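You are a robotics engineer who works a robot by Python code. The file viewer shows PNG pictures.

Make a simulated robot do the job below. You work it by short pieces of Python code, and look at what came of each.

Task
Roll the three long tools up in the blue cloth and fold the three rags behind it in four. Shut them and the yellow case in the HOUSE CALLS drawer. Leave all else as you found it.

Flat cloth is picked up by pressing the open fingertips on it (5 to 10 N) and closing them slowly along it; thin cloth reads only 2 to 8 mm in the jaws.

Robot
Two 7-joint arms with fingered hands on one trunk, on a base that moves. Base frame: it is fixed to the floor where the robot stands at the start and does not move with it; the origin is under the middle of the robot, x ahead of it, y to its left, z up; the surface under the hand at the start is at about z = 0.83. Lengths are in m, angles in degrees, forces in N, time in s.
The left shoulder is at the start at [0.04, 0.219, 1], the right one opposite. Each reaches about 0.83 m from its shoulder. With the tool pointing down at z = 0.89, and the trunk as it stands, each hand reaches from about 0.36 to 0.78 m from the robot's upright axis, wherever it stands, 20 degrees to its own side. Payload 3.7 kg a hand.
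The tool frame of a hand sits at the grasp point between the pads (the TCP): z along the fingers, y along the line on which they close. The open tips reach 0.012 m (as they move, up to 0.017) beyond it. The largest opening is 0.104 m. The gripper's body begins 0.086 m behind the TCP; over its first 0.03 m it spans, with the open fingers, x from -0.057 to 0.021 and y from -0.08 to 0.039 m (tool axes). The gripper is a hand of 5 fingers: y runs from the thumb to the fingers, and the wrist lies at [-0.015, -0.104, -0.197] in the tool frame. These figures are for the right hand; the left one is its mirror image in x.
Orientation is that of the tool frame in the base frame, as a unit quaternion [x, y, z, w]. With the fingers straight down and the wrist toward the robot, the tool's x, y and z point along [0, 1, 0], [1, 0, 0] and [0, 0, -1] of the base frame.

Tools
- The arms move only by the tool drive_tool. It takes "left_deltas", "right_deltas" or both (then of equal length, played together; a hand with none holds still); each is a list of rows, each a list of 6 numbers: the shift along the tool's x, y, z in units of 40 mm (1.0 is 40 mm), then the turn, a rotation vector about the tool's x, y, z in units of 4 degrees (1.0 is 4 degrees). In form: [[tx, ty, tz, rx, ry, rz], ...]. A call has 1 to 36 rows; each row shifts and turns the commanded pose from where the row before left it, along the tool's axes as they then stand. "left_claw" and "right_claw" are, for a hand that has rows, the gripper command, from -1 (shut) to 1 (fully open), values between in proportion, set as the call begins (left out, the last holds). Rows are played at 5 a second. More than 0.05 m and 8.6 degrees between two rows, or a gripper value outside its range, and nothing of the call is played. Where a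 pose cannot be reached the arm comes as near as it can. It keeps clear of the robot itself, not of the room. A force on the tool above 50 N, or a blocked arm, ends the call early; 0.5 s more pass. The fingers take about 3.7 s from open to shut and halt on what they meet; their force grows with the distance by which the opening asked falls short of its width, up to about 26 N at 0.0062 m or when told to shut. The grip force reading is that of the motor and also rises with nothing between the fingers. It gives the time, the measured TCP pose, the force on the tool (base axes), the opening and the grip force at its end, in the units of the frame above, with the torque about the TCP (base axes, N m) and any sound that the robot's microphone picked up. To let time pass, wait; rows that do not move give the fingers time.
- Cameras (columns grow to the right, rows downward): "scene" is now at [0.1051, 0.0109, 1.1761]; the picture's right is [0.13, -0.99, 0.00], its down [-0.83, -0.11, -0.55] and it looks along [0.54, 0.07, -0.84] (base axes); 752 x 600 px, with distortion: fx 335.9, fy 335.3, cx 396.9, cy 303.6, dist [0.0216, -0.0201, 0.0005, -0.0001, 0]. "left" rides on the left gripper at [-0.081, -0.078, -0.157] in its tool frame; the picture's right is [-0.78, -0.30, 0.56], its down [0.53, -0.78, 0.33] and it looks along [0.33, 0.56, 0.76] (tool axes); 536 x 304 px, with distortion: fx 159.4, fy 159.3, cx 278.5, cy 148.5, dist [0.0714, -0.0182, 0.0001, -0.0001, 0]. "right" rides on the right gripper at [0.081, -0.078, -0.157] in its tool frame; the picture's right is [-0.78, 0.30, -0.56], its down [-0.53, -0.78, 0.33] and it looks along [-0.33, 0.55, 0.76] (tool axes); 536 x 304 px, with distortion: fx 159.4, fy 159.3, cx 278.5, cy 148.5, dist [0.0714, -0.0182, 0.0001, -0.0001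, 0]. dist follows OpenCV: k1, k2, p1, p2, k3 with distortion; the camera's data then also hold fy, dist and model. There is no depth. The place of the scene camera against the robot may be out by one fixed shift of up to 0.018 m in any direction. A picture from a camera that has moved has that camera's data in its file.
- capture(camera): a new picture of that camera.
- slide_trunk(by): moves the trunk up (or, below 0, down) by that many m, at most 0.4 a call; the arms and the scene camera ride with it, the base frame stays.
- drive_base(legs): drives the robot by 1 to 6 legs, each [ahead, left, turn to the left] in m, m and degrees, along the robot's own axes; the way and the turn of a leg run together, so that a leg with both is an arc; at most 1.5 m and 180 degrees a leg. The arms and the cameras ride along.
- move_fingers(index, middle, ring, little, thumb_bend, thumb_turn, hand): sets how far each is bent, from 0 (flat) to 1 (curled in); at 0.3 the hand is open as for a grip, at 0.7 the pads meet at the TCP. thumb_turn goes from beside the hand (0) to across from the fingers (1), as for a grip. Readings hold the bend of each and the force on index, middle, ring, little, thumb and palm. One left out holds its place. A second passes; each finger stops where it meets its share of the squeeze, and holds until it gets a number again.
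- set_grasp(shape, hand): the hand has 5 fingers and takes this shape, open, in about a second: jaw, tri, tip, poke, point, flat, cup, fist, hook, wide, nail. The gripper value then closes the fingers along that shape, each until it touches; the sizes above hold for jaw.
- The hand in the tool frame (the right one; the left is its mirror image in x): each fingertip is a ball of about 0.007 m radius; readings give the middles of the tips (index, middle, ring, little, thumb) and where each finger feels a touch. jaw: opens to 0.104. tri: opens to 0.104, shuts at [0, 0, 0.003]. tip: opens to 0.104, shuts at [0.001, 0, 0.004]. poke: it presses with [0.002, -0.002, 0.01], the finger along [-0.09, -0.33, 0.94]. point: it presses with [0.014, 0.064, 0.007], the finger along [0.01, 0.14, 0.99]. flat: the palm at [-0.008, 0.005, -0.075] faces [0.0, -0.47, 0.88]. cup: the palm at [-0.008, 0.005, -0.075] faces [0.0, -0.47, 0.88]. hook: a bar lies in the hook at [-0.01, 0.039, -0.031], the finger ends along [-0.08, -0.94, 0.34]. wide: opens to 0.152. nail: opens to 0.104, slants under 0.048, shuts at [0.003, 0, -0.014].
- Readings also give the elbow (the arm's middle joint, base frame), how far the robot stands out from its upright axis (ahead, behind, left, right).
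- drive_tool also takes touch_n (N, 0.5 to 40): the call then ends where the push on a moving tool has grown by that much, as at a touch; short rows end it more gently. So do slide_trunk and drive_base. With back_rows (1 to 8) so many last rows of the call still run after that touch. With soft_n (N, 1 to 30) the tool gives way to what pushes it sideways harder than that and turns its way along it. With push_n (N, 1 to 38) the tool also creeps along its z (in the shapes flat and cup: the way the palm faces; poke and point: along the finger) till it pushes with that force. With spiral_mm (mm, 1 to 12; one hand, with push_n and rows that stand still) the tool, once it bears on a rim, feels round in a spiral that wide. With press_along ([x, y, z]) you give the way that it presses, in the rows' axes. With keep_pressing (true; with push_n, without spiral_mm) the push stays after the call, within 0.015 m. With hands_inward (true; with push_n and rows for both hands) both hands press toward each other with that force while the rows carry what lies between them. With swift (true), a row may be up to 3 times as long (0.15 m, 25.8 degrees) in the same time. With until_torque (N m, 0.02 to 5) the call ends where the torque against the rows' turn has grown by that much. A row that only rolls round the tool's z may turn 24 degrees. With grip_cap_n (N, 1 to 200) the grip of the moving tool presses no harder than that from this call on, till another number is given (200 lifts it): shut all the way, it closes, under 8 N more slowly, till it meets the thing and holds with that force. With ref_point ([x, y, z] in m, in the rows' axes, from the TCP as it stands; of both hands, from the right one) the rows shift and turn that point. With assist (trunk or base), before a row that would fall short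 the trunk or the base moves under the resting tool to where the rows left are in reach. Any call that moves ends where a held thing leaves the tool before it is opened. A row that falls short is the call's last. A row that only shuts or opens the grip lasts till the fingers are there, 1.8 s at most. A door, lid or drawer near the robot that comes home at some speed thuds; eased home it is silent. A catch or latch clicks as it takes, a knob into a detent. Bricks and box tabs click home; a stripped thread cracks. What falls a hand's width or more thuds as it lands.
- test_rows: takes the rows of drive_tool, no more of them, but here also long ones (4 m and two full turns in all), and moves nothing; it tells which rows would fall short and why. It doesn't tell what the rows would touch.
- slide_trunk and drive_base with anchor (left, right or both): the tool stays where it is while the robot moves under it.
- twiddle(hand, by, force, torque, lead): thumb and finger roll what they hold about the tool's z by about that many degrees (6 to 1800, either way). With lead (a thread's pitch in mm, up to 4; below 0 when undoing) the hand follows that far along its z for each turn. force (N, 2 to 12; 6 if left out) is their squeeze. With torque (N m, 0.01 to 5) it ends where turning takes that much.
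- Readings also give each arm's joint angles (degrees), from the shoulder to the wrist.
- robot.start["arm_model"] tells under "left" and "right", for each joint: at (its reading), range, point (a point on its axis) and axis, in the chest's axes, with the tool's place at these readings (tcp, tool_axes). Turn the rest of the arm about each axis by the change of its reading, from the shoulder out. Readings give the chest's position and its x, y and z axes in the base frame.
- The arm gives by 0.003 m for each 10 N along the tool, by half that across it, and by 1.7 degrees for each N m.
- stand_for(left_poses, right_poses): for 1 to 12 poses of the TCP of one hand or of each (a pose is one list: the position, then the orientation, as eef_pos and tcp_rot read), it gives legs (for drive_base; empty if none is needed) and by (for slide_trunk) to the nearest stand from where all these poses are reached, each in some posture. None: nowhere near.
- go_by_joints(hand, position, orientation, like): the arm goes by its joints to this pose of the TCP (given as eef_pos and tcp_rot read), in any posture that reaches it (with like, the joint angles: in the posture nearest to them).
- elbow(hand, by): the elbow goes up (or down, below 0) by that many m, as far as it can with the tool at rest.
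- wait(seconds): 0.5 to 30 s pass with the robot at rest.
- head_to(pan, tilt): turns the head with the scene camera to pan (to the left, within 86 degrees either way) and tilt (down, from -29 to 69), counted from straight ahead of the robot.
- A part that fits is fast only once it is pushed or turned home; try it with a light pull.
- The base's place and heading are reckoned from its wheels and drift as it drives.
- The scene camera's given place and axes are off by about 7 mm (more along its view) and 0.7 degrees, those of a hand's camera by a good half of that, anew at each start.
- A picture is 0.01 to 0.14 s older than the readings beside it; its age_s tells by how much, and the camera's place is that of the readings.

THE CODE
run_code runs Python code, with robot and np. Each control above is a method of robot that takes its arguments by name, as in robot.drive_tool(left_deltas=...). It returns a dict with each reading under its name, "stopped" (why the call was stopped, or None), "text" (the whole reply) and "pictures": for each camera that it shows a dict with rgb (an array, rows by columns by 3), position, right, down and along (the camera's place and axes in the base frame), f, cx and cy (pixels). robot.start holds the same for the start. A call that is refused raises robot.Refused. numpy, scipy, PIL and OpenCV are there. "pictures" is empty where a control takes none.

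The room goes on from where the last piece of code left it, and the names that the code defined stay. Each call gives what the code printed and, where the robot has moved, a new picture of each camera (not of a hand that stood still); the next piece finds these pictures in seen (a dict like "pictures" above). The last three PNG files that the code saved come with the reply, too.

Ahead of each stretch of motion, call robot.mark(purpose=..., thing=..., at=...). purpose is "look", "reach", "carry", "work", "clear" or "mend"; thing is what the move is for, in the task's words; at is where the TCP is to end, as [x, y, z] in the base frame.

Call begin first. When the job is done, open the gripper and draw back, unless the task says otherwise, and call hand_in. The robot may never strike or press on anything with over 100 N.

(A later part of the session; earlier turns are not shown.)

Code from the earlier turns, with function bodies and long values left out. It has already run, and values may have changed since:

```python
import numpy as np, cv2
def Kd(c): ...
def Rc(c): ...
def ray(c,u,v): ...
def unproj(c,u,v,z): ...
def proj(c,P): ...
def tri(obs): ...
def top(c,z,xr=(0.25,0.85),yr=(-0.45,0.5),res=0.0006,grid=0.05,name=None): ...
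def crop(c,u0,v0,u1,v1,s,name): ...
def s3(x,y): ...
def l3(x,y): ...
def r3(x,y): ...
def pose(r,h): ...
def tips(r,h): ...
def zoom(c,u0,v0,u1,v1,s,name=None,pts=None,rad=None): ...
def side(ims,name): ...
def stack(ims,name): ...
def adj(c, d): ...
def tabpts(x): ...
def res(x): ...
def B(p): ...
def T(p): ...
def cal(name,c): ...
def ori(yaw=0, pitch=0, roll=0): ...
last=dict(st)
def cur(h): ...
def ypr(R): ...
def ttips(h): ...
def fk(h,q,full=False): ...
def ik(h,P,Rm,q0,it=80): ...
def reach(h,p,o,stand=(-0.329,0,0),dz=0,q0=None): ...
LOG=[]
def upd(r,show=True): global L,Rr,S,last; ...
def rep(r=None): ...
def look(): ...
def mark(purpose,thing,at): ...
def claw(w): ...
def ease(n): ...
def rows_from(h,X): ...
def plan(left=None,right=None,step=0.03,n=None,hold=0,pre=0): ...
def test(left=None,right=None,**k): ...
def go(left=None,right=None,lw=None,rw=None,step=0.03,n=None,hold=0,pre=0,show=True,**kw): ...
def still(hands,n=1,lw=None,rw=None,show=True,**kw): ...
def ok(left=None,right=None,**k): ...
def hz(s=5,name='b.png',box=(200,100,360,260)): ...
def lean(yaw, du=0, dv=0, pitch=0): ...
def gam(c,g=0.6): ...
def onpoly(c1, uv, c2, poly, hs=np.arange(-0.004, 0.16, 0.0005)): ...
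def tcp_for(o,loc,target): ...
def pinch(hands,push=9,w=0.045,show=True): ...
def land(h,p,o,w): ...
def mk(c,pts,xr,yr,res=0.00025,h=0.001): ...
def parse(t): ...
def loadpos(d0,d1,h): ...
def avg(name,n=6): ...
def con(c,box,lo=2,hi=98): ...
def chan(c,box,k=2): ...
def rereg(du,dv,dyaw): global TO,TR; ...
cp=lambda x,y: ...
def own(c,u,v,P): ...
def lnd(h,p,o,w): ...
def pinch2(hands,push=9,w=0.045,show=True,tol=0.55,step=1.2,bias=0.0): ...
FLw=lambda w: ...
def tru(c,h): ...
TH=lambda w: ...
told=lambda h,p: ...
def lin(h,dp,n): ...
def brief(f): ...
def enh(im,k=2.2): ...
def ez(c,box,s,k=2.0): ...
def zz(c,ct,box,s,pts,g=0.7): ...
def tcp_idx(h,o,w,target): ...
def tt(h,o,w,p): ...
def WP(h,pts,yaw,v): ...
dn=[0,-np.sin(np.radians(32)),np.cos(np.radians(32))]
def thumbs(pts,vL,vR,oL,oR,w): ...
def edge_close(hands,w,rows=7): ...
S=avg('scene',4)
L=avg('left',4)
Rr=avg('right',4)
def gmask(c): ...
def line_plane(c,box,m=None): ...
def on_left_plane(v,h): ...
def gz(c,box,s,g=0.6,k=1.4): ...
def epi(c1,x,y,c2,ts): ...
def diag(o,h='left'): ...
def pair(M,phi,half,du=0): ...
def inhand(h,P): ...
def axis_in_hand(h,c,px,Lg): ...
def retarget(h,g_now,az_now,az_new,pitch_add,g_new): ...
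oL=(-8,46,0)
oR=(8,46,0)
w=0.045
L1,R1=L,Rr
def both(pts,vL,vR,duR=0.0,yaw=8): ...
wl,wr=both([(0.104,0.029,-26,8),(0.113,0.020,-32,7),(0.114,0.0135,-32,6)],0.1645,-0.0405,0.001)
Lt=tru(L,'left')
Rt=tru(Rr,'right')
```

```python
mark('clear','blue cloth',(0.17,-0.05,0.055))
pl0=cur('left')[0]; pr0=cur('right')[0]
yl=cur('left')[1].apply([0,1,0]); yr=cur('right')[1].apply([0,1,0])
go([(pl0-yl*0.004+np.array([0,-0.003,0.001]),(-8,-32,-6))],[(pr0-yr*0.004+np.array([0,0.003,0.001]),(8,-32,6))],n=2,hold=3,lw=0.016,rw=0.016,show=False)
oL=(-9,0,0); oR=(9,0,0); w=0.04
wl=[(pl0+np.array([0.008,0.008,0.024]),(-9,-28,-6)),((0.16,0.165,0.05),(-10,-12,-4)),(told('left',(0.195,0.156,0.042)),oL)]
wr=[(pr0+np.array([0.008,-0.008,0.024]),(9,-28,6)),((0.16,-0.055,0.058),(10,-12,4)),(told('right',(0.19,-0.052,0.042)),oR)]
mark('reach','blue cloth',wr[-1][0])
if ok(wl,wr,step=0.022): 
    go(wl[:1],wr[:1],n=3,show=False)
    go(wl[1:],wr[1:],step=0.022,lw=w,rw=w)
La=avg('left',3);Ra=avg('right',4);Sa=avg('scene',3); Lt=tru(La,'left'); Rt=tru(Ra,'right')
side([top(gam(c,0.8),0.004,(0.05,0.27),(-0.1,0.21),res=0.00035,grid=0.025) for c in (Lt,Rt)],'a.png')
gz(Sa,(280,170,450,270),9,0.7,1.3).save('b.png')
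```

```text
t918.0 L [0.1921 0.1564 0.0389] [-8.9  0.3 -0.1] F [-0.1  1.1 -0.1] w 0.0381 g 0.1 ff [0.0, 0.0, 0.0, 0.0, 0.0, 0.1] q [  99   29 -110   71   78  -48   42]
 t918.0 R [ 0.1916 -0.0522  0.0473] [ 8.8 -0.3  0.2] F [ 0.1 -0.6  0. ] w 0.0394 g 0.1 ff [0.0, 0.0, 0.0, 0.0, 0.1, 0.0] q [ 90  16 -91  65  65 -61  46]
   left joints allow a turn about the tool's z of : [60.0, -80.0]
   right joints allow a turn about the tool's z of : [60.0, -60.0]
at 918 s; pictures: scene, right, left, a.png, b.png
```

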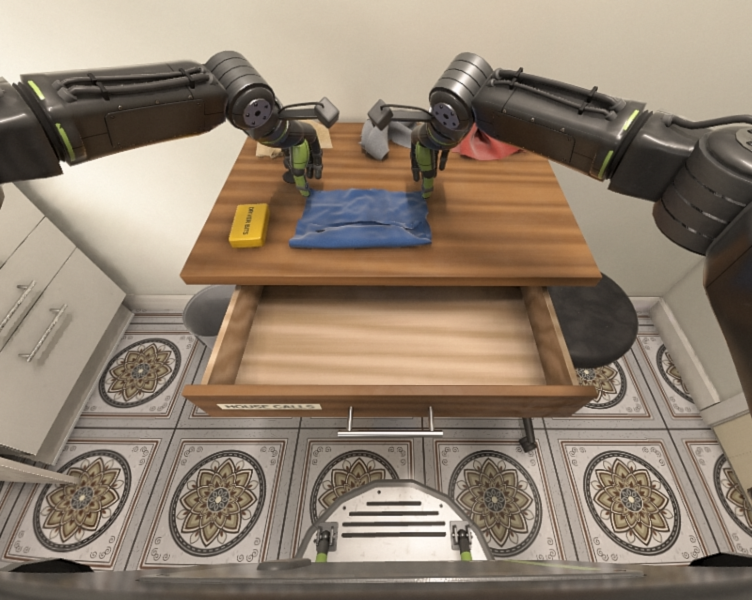

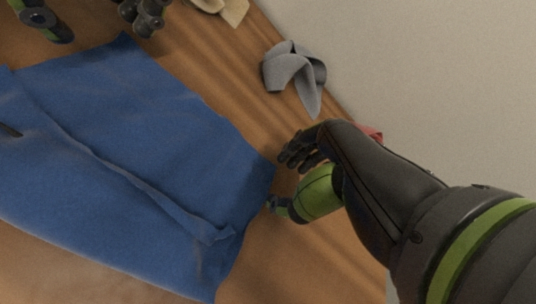

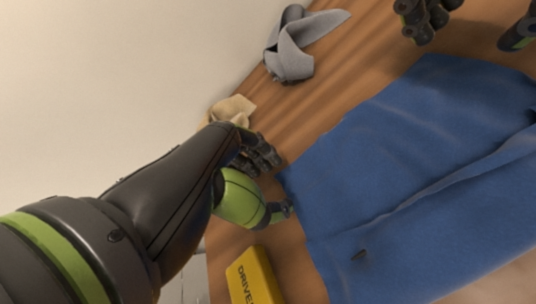

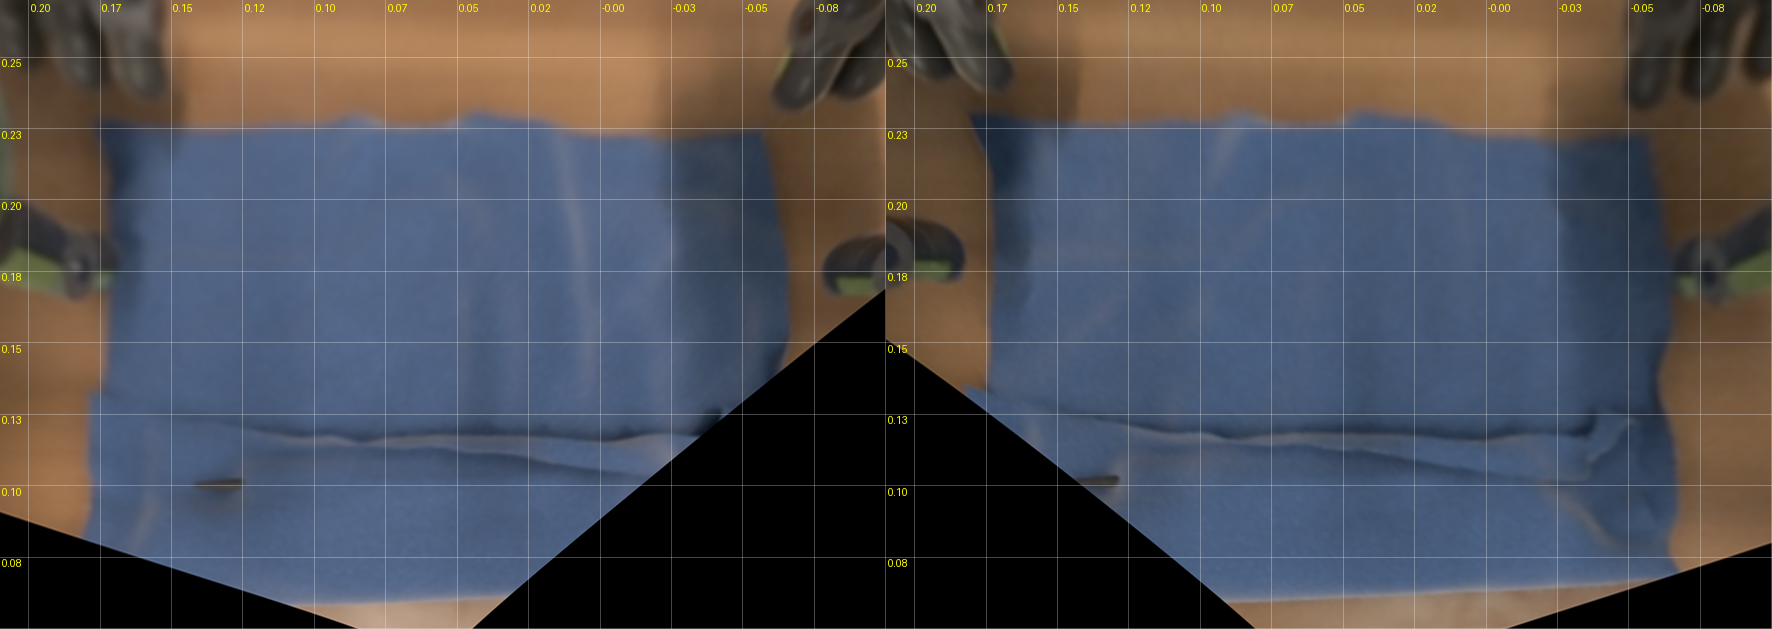

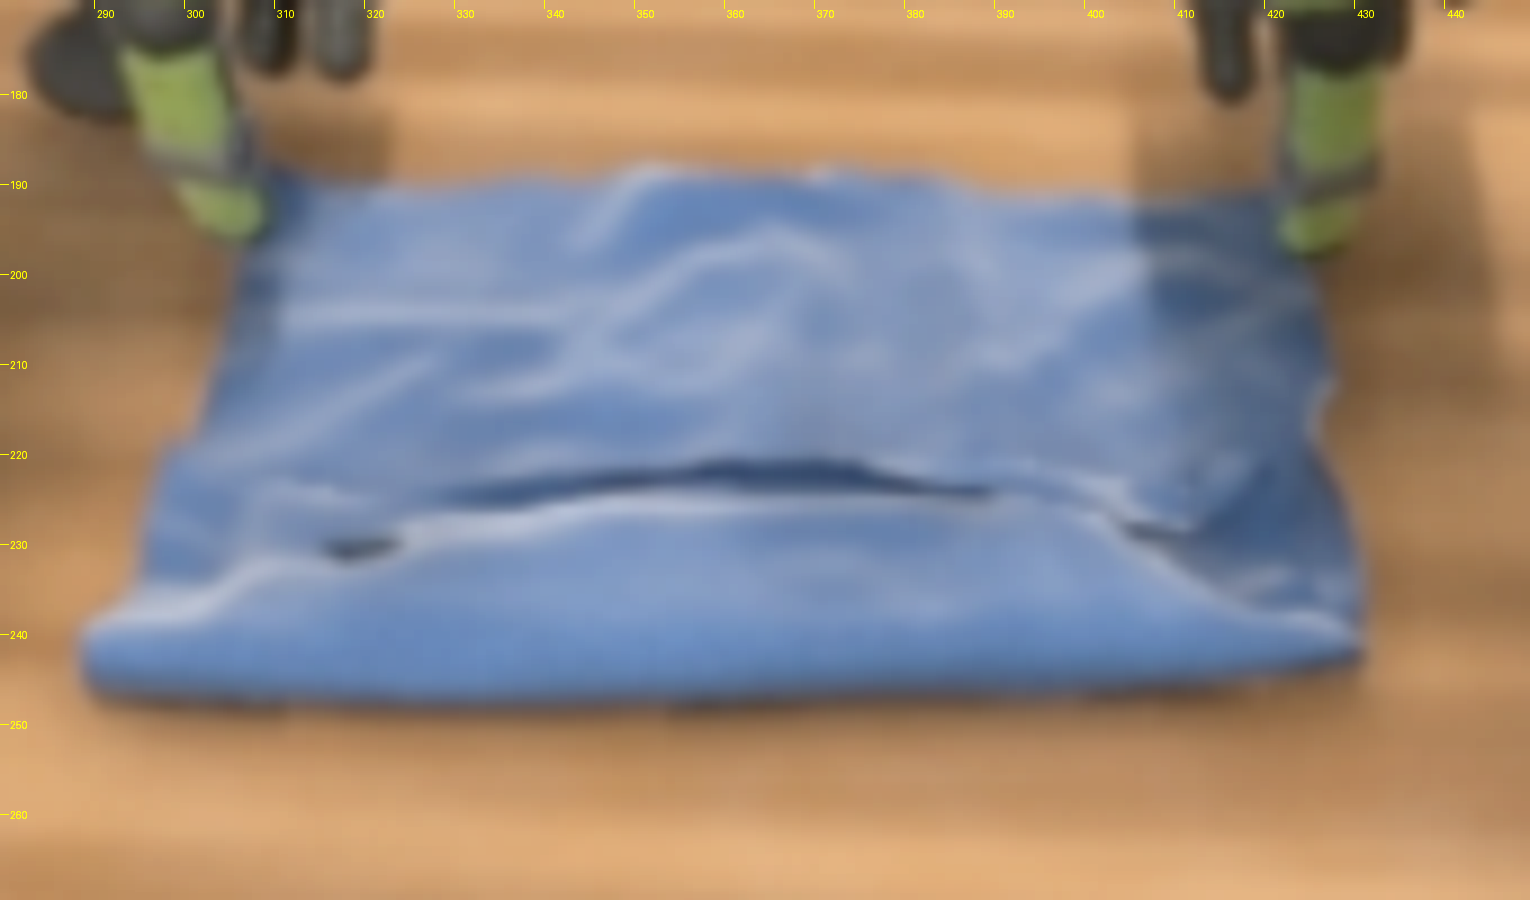

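```python
def level(hands,push,tol=0.5,step=1.2,d0=None):
    d0=d0 or dict(last); kw={'press_along':[float(a) for a in cur(hands[0])[1].inv().apply([0,0,-1])]}
    still(hands,n=3,push_n=push,show=False,**kw)
    for it in range(3):
        a={};need=False
        for h in hands:
            (x,y),F=loadpos(d0,last,h); half=last[h+'_width']/2+0.0075
            print(h,'load at',x,y,'of',round(half,3),F,ypr(cur(h)[1]),cur(h)[0],last[h+'_finger forces'])
            rx=0.
            if abs(y)>tol*half: rx=np.sign(y)*step; need=True
            a[h+'_deltas']=[[0,0,0,-rx/4,0,0],[0.]*6]
        if not need or it==2: break
        r=robot.drive_tool(**a,push_n=push,**kw); LOG.append(r['text']); upd(r,False)
    return kw
oL=(-10,-2,0); oR=(10,-2,0); w=0.04
wl=[(told('left',(0.1985,0.154,0.025)),oL),(told('left',(0.1985,0.154,0.0135)),oL)]
wr=[(told('right',(0.1945,-0.046,0.025)),oR),(told('right',(0.1945,-0.046,0.0145)),oR)]
if ok(wl,wr,step=0.01):
    go(wl,wr,step=0.01,show=False,touch_n=4,hold=2)
    rep()
    kw_=level(['left','right'],8)
look(); Lt=tru(L,'left'); Rt=tru(Rr,'right')
side([gz(L,(230,120,370,250),6),gz(Rr,(190,120,330,250),6)],'a.png')
```

```text
t919.8 L [0.1969 0.1542 0.0105] [-9.8 -1.9 -0.1] F [-0.2  1.3  0.2] w 0.0381 g 0.1 ff [0.1, 0.1, 0.0, 0.0, 0.0, 0.0] q [  96   26 -110   66   80  -46   38]
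 t919.8 R [ 0.1972 -0.0461  0.0194] [10.1 -1.7  0.1] F [ 0.2 -0.6 -0.2] w 0.0394 g 0.1 ff [0.0, 0.0, 0.0, 0.0, 0.0, 0.0] q [ 87  14 -91  59  65 -59  43]
left load at 0.0018 0.0219 of 0.027 [-0.2  0.1 -6.6] [-9.9 -1.2  0. ] [0.1977 0.1536 0.0064] [0.1, 0.0, 0.0, 0.0, 0.1, 0.0]
right load at 0.0036 0.0305 of 0.027 [-0.1 -0.6 -8.1] [10.1 -1.1  0.2] [ 0.1976 -0.0455  0.0177] [3.7, 0.0, 0.1, 0.0, 0.0, 0.0]
left load at 0.0057 0.017 of 0.027 [ 0.2 -0.  -7.8] [-9.9 -0.5 -0.2] [0.1977 0.1536 0.0064] [0.0, 0.1, 0.0, 0.1, 0.0, 0.0]
right load at -0.0026 -0.0084 of 0.028 [ 0.  -0.5 -7.7] [10.1 -0.2  0.3] [ 0.197  -0.0458  0.0173] [0.1, 0.1, 0.1, 0.1, 0.0, 0.1]
left load at 0.0061 -0.0137 of 0.027 [-0.3 -0.2 -8. ] [-9.9  0.3  0.1] [0.1972 0.1534 0.0066] [0.1, 0.0, 0.1, 0.0, 1.8, 0.0]
right load at 0.0018 -0.02 of 0.027 [  0.3  -0.3 -10.3] [10.1 -0.2  0.4] [ 0.1974 -0.0455  0.0181] [0.2, 0.1, 0.0, 0.1, 0.1, 0.0]
at 923 s; pictures: scene, right, left, a.png
```

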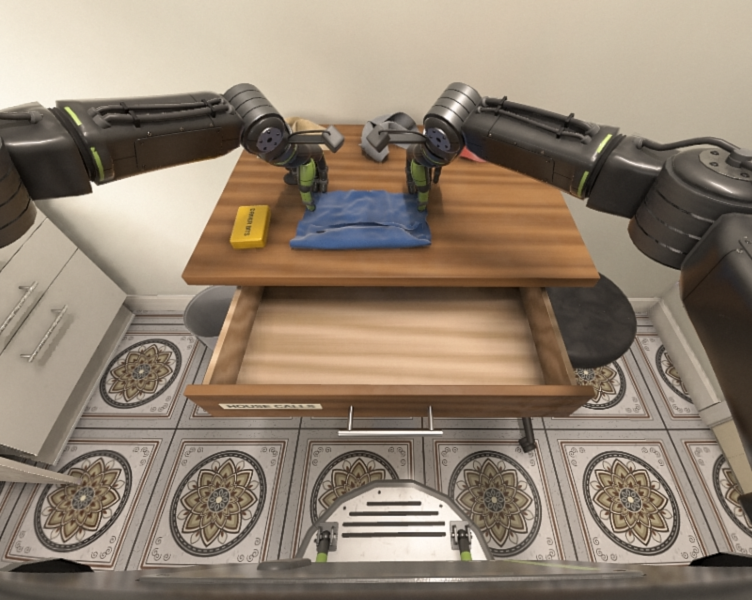

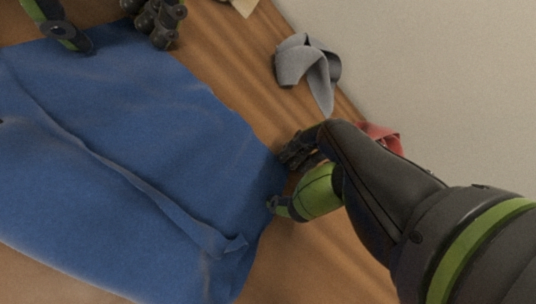

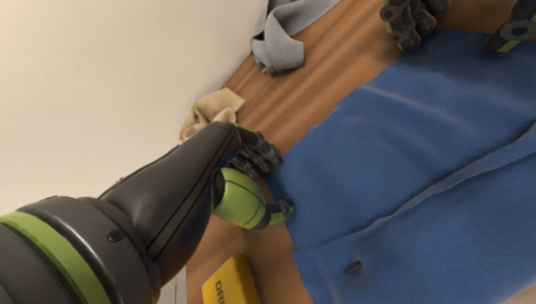

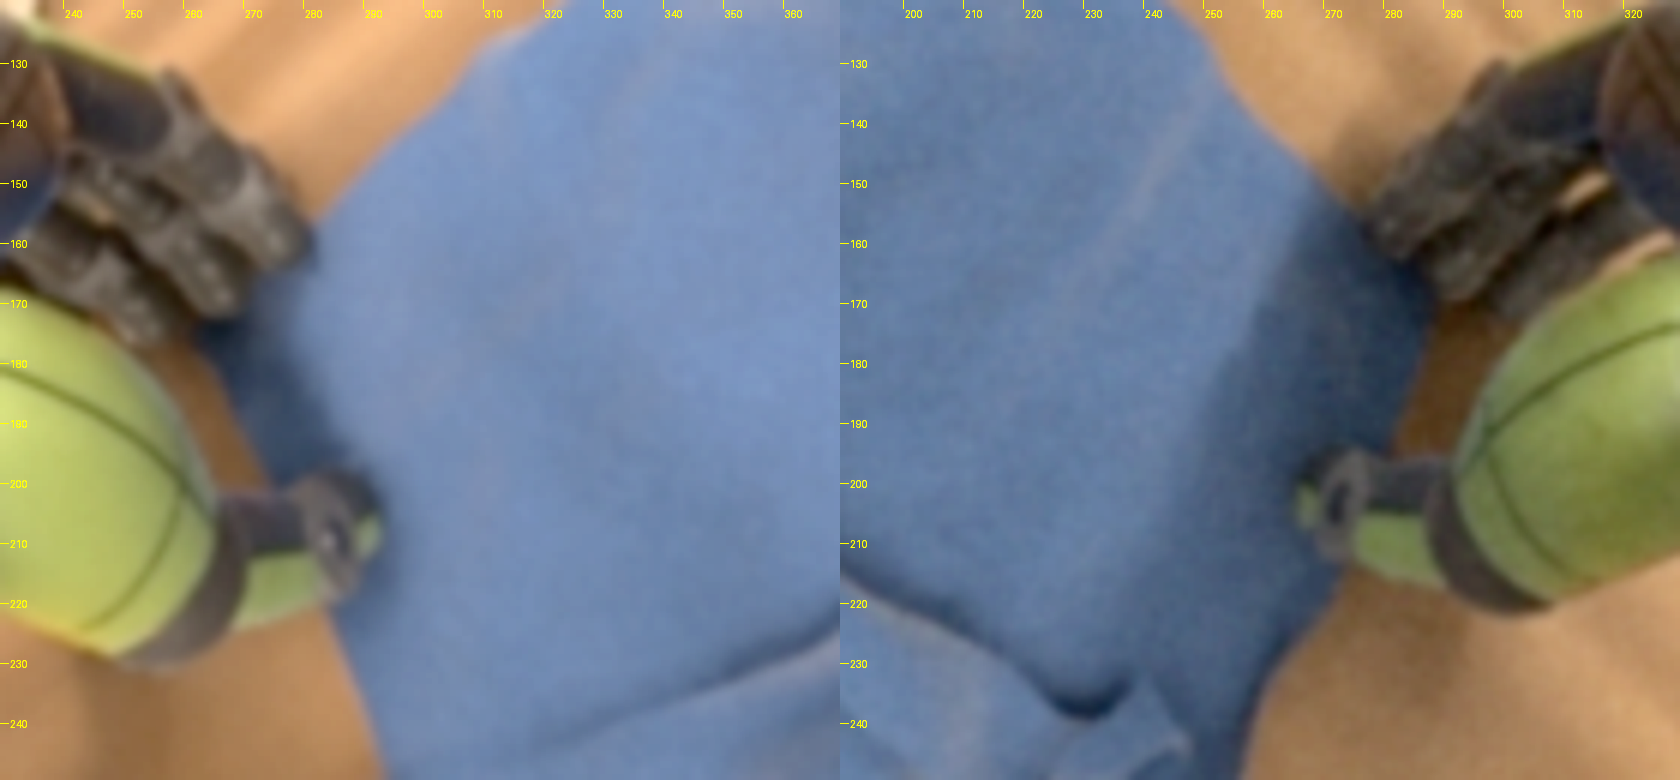

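```python
rr=[[0,-0.0025/0.04,0,0.7/4,0,0]]+[[0,-0.0025/0.04,0,0,0,0]]*6+[[0.]*6]*3
r=robot.drive_tool(left_deltas=rr,right_deltas=rr,left_claw=-1.,right_claw=-1.,push_n=8,**kw_); upd(r)
look(); Lt=tru(L,'left'); Rt=tru(Rr,'right')
side([gz(L,(230,120,370,250),6),gz(Rr,(190,120,330,250),6)],'a.png')
gz(S,(280,170,450,270),9,0.7,1.3).save('b.png')
```

```text
t925.0 L [0.1796 0.1576 0.007 ] [-9.9 -0.   0.2] F [-0.3  1.7  8.1] w 0.0 g 26.0 ff [0.1, 0.5, 0.0, 0.0, 0.4, 0.1] q [  96   30 -111   74   74  -45   46]
 t925.0 R [ 0.1801 -0.0477  0.0179] [10.3 -0.8  0.3] F [ 0.2 -0.6  8.6] w 0.0 g 25.8 ff [0.1, 0.0, 0.1, 0.0, 0.0, 0.1] q [ 86  17 -92  66  62 -59  48]
   left_mean force : [-0.07, 1.16, 8.22]
   left_touch : [None, [0.0109, 0.0007, 0.0113], None, None, None]
   right_mean force : [1.17, -0.2, 8.88]
   left joints allow a turn about the tool's z of : [60.0, -90.0]
   right joints allow a turn about the tool's z of : [70.0, -60.0]
at 925 s; pictures: scene, right, left, a.png, b.png
```

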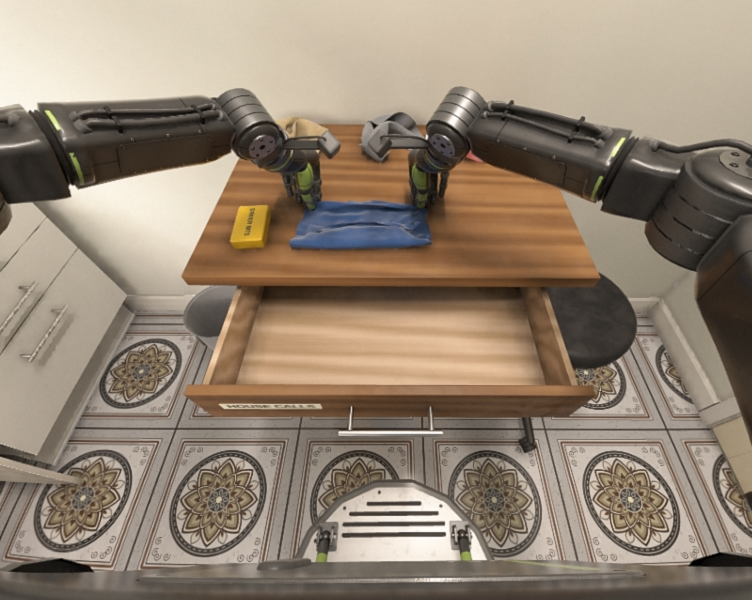

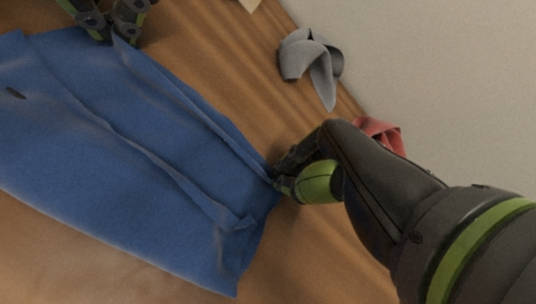

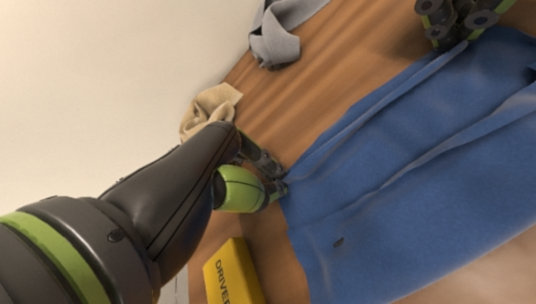

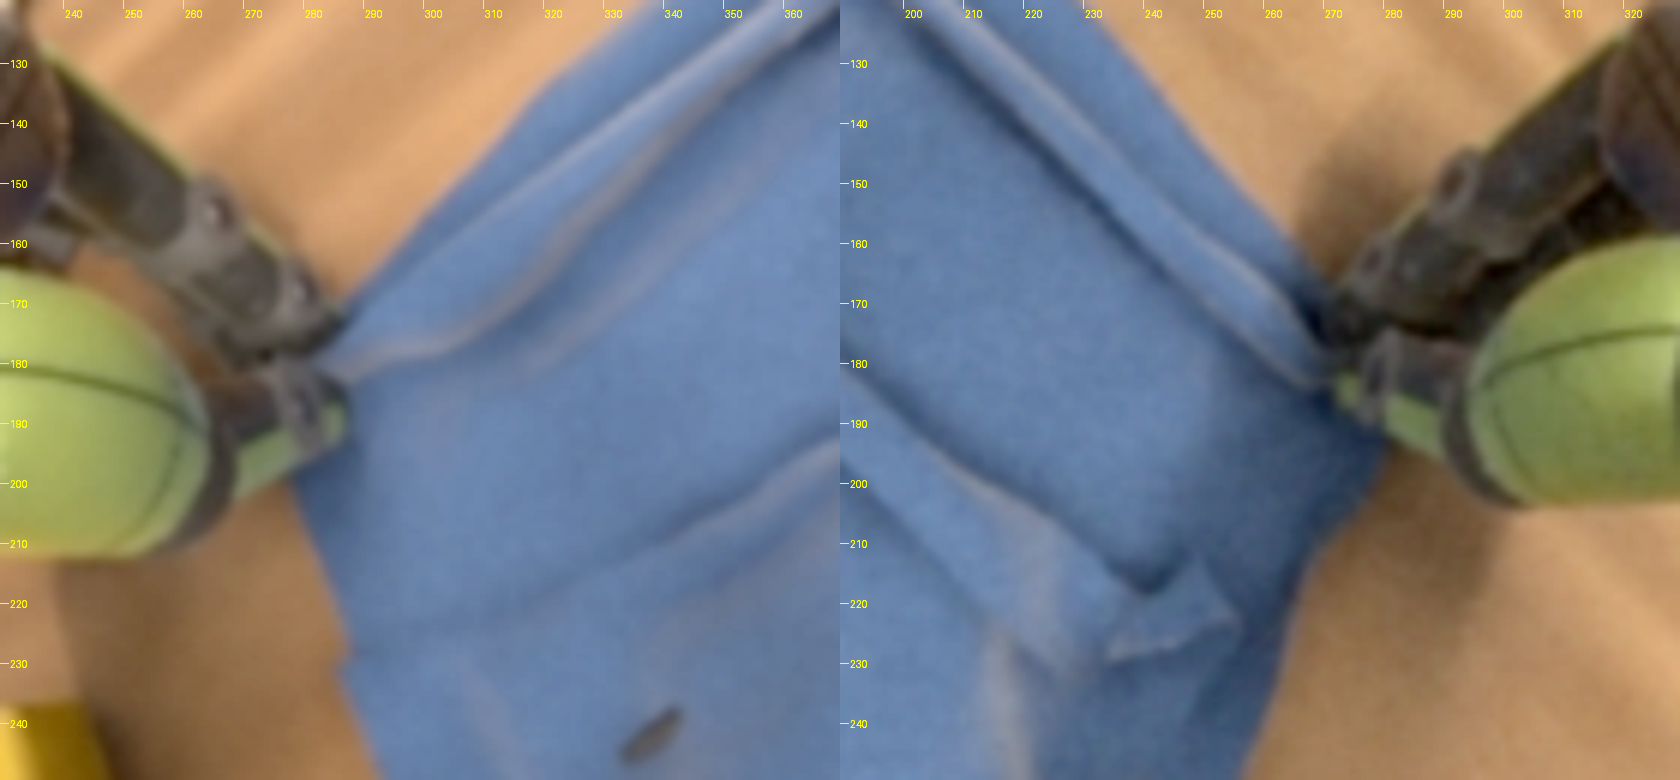

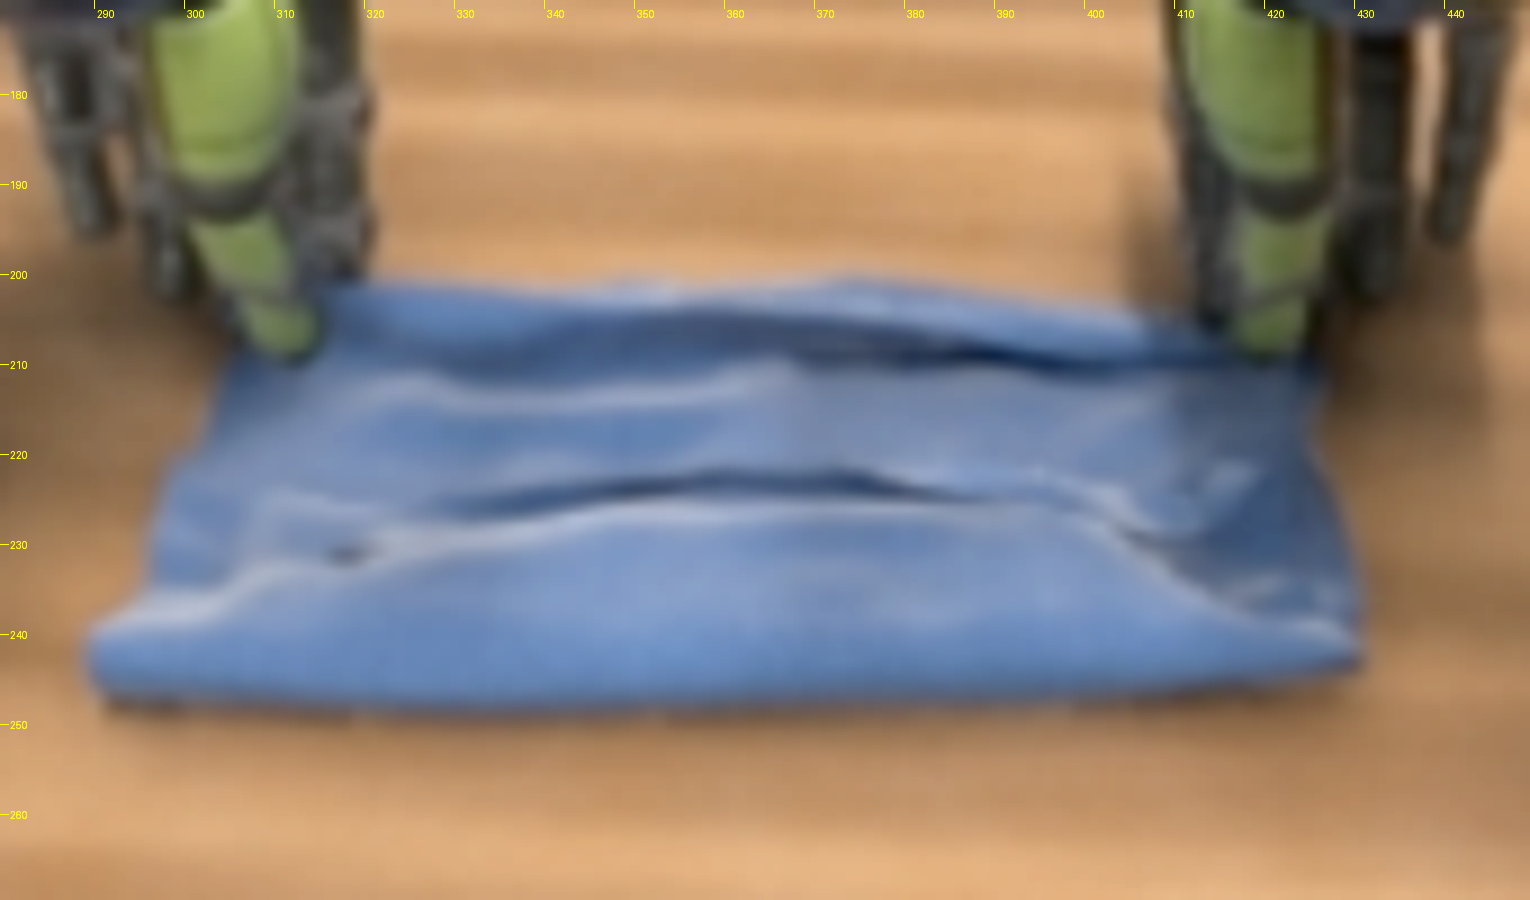

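```python
wl,wr=both([(0.176,0.03,2,0),(0.160,0.056,6,1),(0.135,0.074,12,2),(0.105,0.079,20,2),(0.078,0.069,28,2)],0.1565,-0.0465,-0.002,yaw=10)
mark('work','blue cloth',wr[-1][0])
if ok(wl,wr,step=0.016): go(wl,wr,step=0.016,hold=1)
look(); Lt=tru(L,'left'); Rt=tru(Rr,'right')
side([gz(L,(230,30,480,290),4),gz(Rr,(60,30,310,290),3)],'a.png')
gz(S,(280,170,450,280),9,0.7,1.3).save('b.png')
```

```text
t928.5 L [0.0757 0.1564 0.0612] [-10.2  27.5  -2.2] F [0.2 1.2 0. ] w 0.0 g 25.7 ff [0.0, 0.1, 0.1, 0.0, 0.1, 0.0] q [  91   54 -106  121   15  -55   91]
 t928.5 R [ 0.0779 -0.0476  0.0695] [ 9.9 27.8  1.4] F [-0.2 -0.3  0.2] w 0.0 g 3.3 ff [0.1, 0.1, 0.1, 0.0, 0.1, 0.0] q [ 83  35 -95 116  16 -71  88]
   left joints allow a turn about the tool's z of : [60.0, -110.0]
   right joints allow a turn about the tool's z of : [100.0, -70.0]
at 929 s; pictures: scene, right, left, a.png, b.png
```

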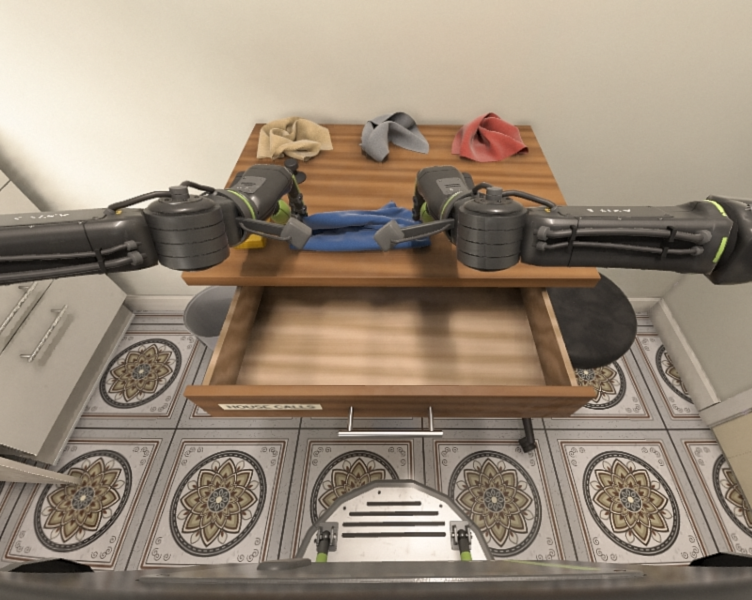

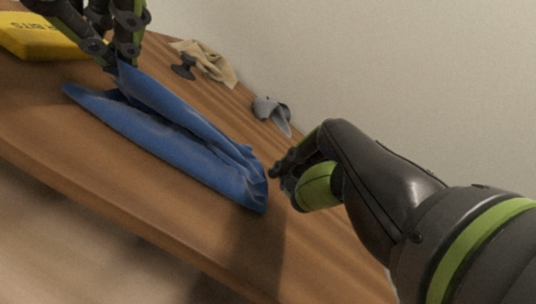

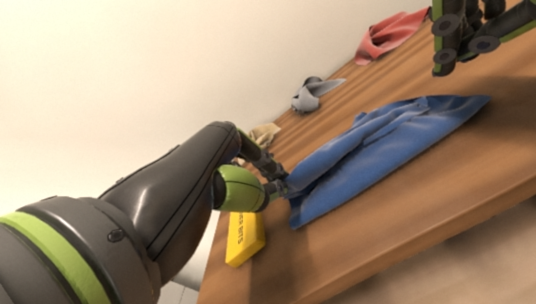

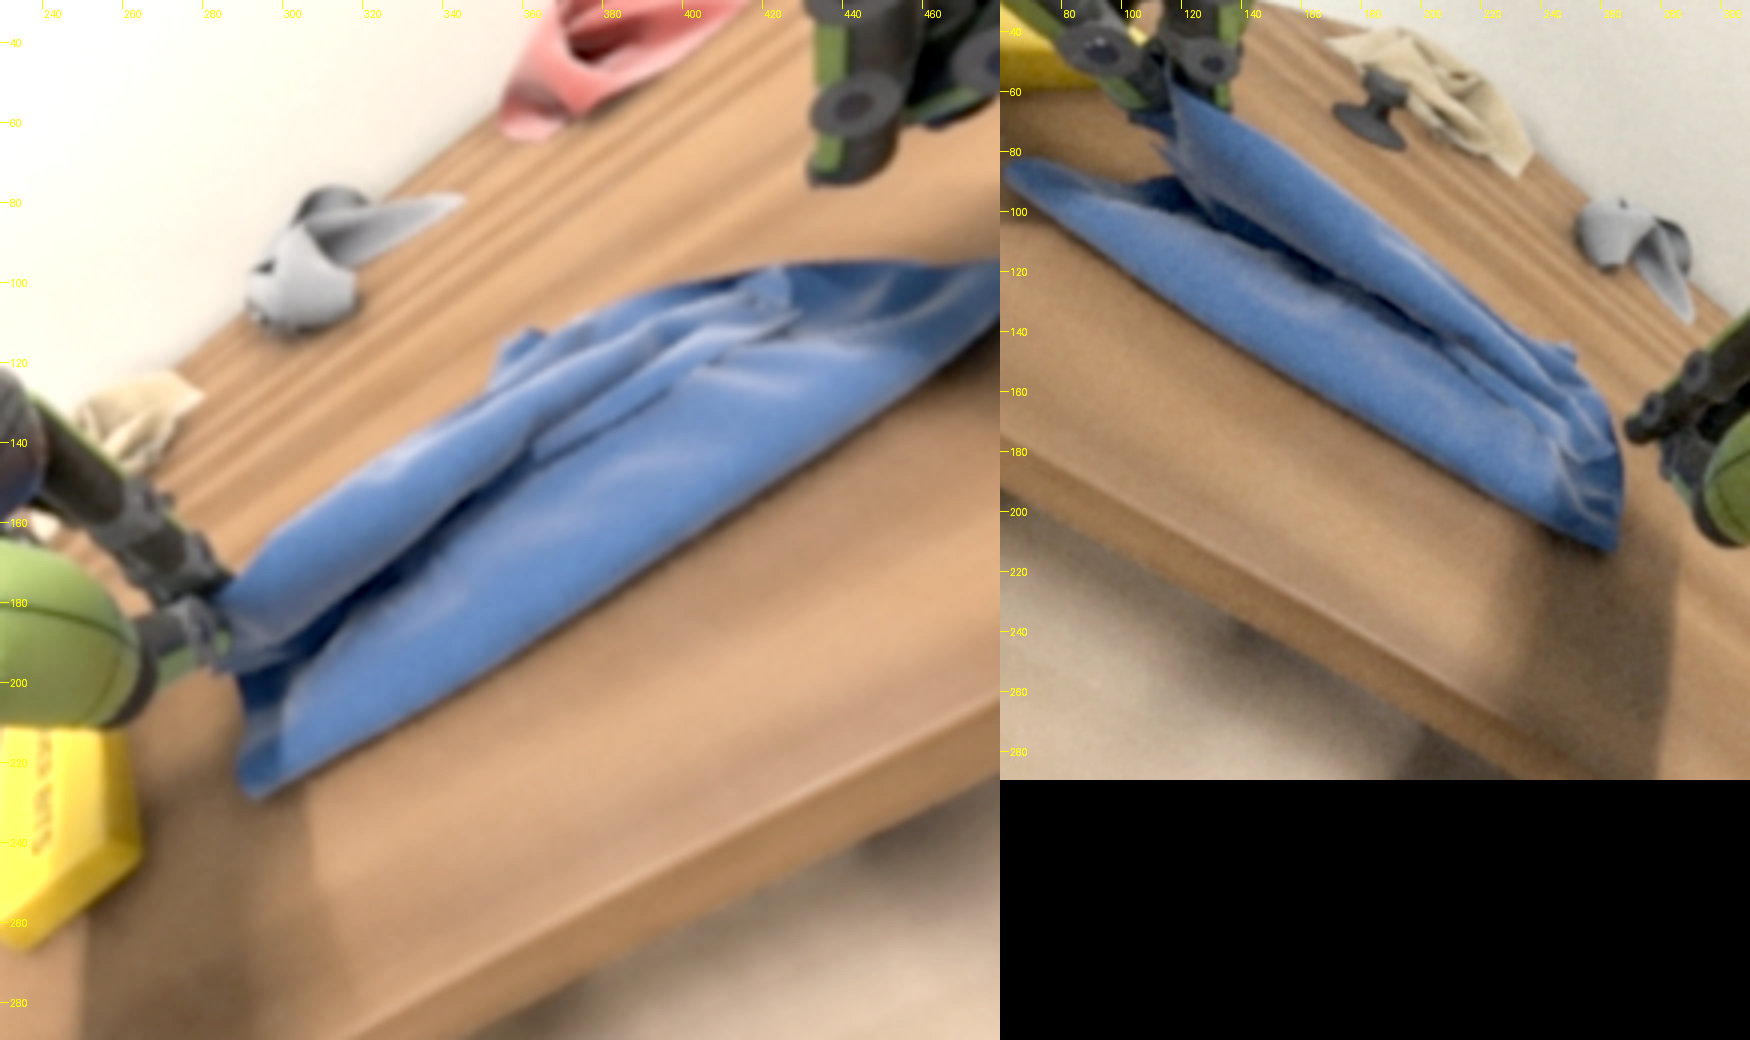

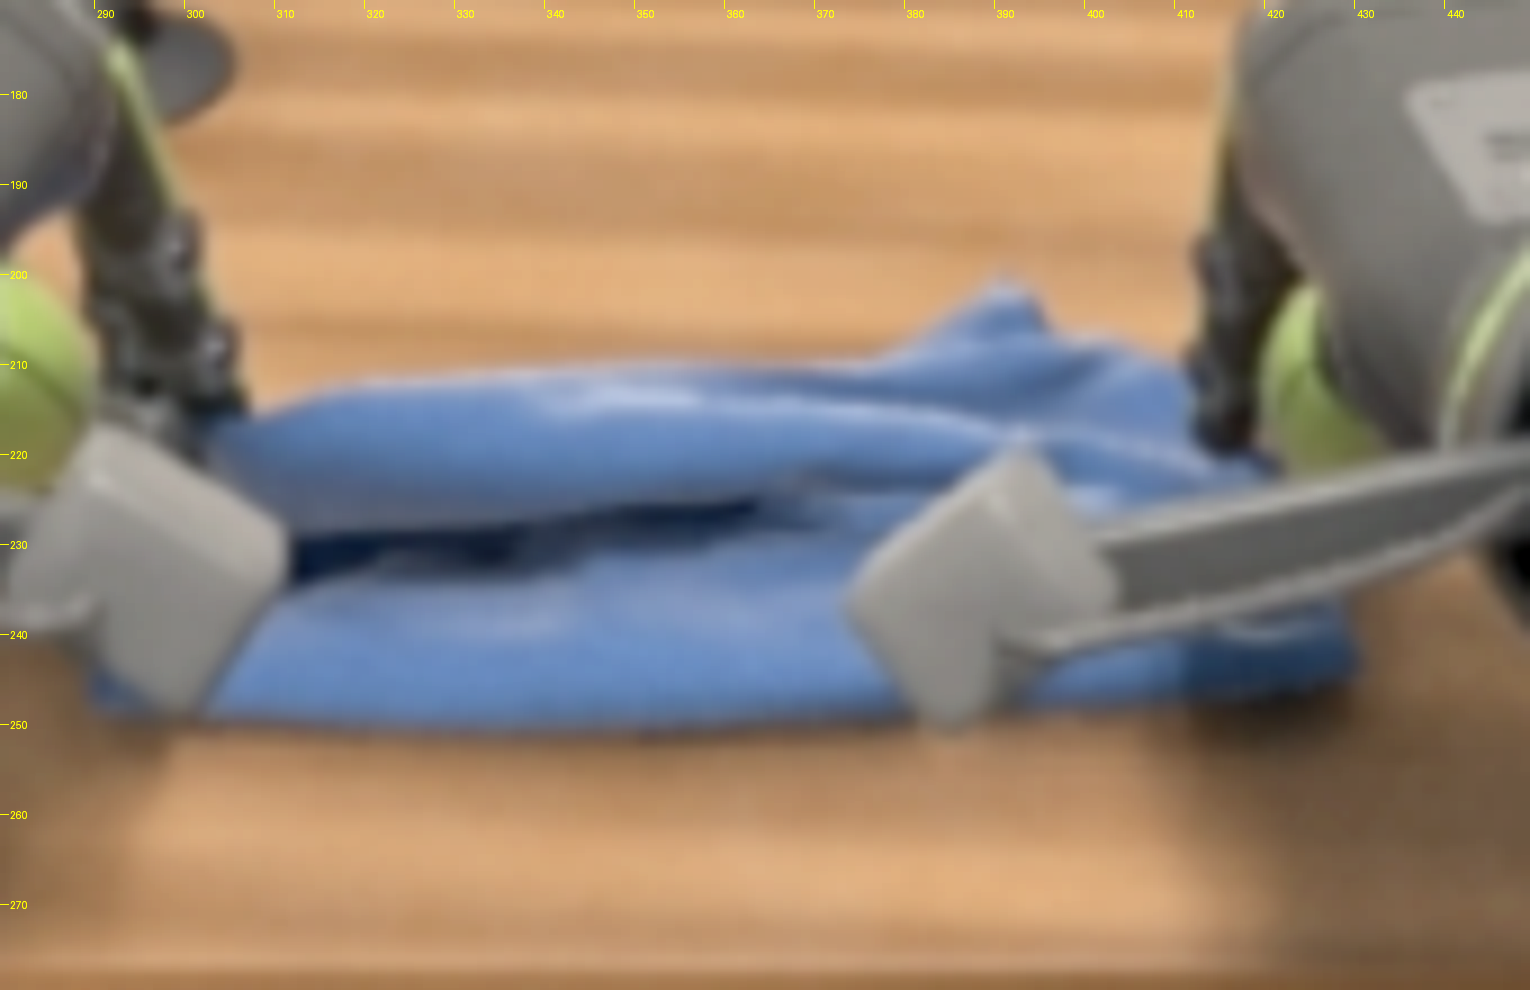

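```python
look()
print(rep())
for h in ['left','right']:
    print(h,cur(h),ttips(h))
import inspect
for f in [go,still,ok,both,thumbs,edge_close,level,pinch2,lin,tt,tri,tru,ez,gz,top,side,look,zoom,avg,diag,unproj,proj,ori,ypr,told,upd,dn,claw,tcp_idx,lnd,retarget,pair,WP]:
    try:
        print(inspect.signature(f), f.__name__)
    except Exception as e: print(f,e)
from PIL import Image
Image.fromarray(S['rgb']).resize((1504,1200),Image.LANCZOS).save('s.png')
Image.fromarray(L['rgb']).resize((1608,912),Image.LANCZOS).save('l.png')
Image.fromarray(Rr['rgb']).resize((1608,912),Image.LANCZOS).save('r.png')
```

```text
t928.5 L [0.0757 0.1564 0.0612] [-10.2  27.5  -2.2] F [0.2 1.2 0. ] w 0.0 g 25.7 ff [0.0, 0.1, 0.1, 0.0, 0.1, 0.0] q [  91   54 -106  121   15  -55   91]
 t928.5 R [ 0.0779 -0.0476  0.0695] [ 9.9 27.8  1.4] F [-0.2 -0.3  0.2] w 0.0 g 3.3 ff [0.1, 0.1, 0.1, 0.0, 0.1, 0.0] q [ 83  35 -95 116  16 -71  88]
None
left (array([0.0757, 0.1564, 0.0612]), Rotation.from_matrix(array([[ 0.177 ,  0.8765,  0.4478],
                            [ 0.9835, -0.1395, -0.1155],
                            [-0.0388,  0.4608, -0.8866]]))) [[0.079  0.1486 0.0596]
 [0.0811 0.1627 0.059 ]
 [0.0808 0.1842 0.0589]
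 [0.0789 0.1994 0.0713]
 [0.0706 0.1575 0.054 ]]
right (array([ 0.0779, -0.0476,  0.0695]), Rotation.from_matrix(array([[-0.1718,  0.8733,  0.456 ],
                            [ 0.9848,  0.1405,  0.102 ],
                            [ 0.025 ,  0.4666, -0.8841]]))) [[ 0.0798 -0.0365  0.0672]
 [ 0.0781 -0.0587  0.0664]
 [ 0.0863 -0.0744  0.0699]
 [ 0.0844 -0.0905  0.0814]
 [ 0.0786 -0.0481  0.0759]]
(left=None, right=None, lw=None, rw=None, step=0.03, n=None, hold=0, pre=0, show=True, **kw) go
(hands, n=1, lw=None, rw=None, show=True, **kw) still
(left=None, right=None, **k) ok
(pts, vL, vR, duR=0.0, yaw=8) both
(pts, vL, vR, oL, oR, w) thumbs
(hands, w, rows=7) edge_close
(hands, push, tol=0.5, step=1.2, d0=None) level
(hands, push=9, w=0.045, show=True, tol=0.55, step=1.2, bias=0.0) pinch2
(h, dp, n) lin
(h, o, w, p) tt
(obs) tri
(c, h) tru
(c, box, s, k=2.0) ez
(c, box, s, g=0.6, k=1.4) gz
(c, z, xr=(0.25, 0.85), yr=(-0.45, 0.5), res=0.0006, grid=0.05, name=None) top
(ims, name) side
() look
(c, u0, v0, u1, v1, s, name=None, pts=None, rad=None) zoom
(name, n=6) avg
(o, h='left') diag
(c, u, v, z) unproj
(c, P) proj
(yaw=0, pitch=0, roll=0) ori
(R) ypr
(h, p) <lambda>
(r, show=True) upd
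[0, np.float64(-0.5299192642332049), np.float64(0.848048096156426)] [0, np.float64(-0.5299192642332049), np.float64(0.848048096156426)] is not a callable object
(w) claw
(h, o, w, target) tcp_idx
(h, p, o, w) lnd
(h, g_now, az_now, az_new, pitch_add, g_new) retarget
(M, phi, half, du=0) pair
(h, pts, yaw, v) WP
at 932 s; pictures: s.png, l.png, r.png
```

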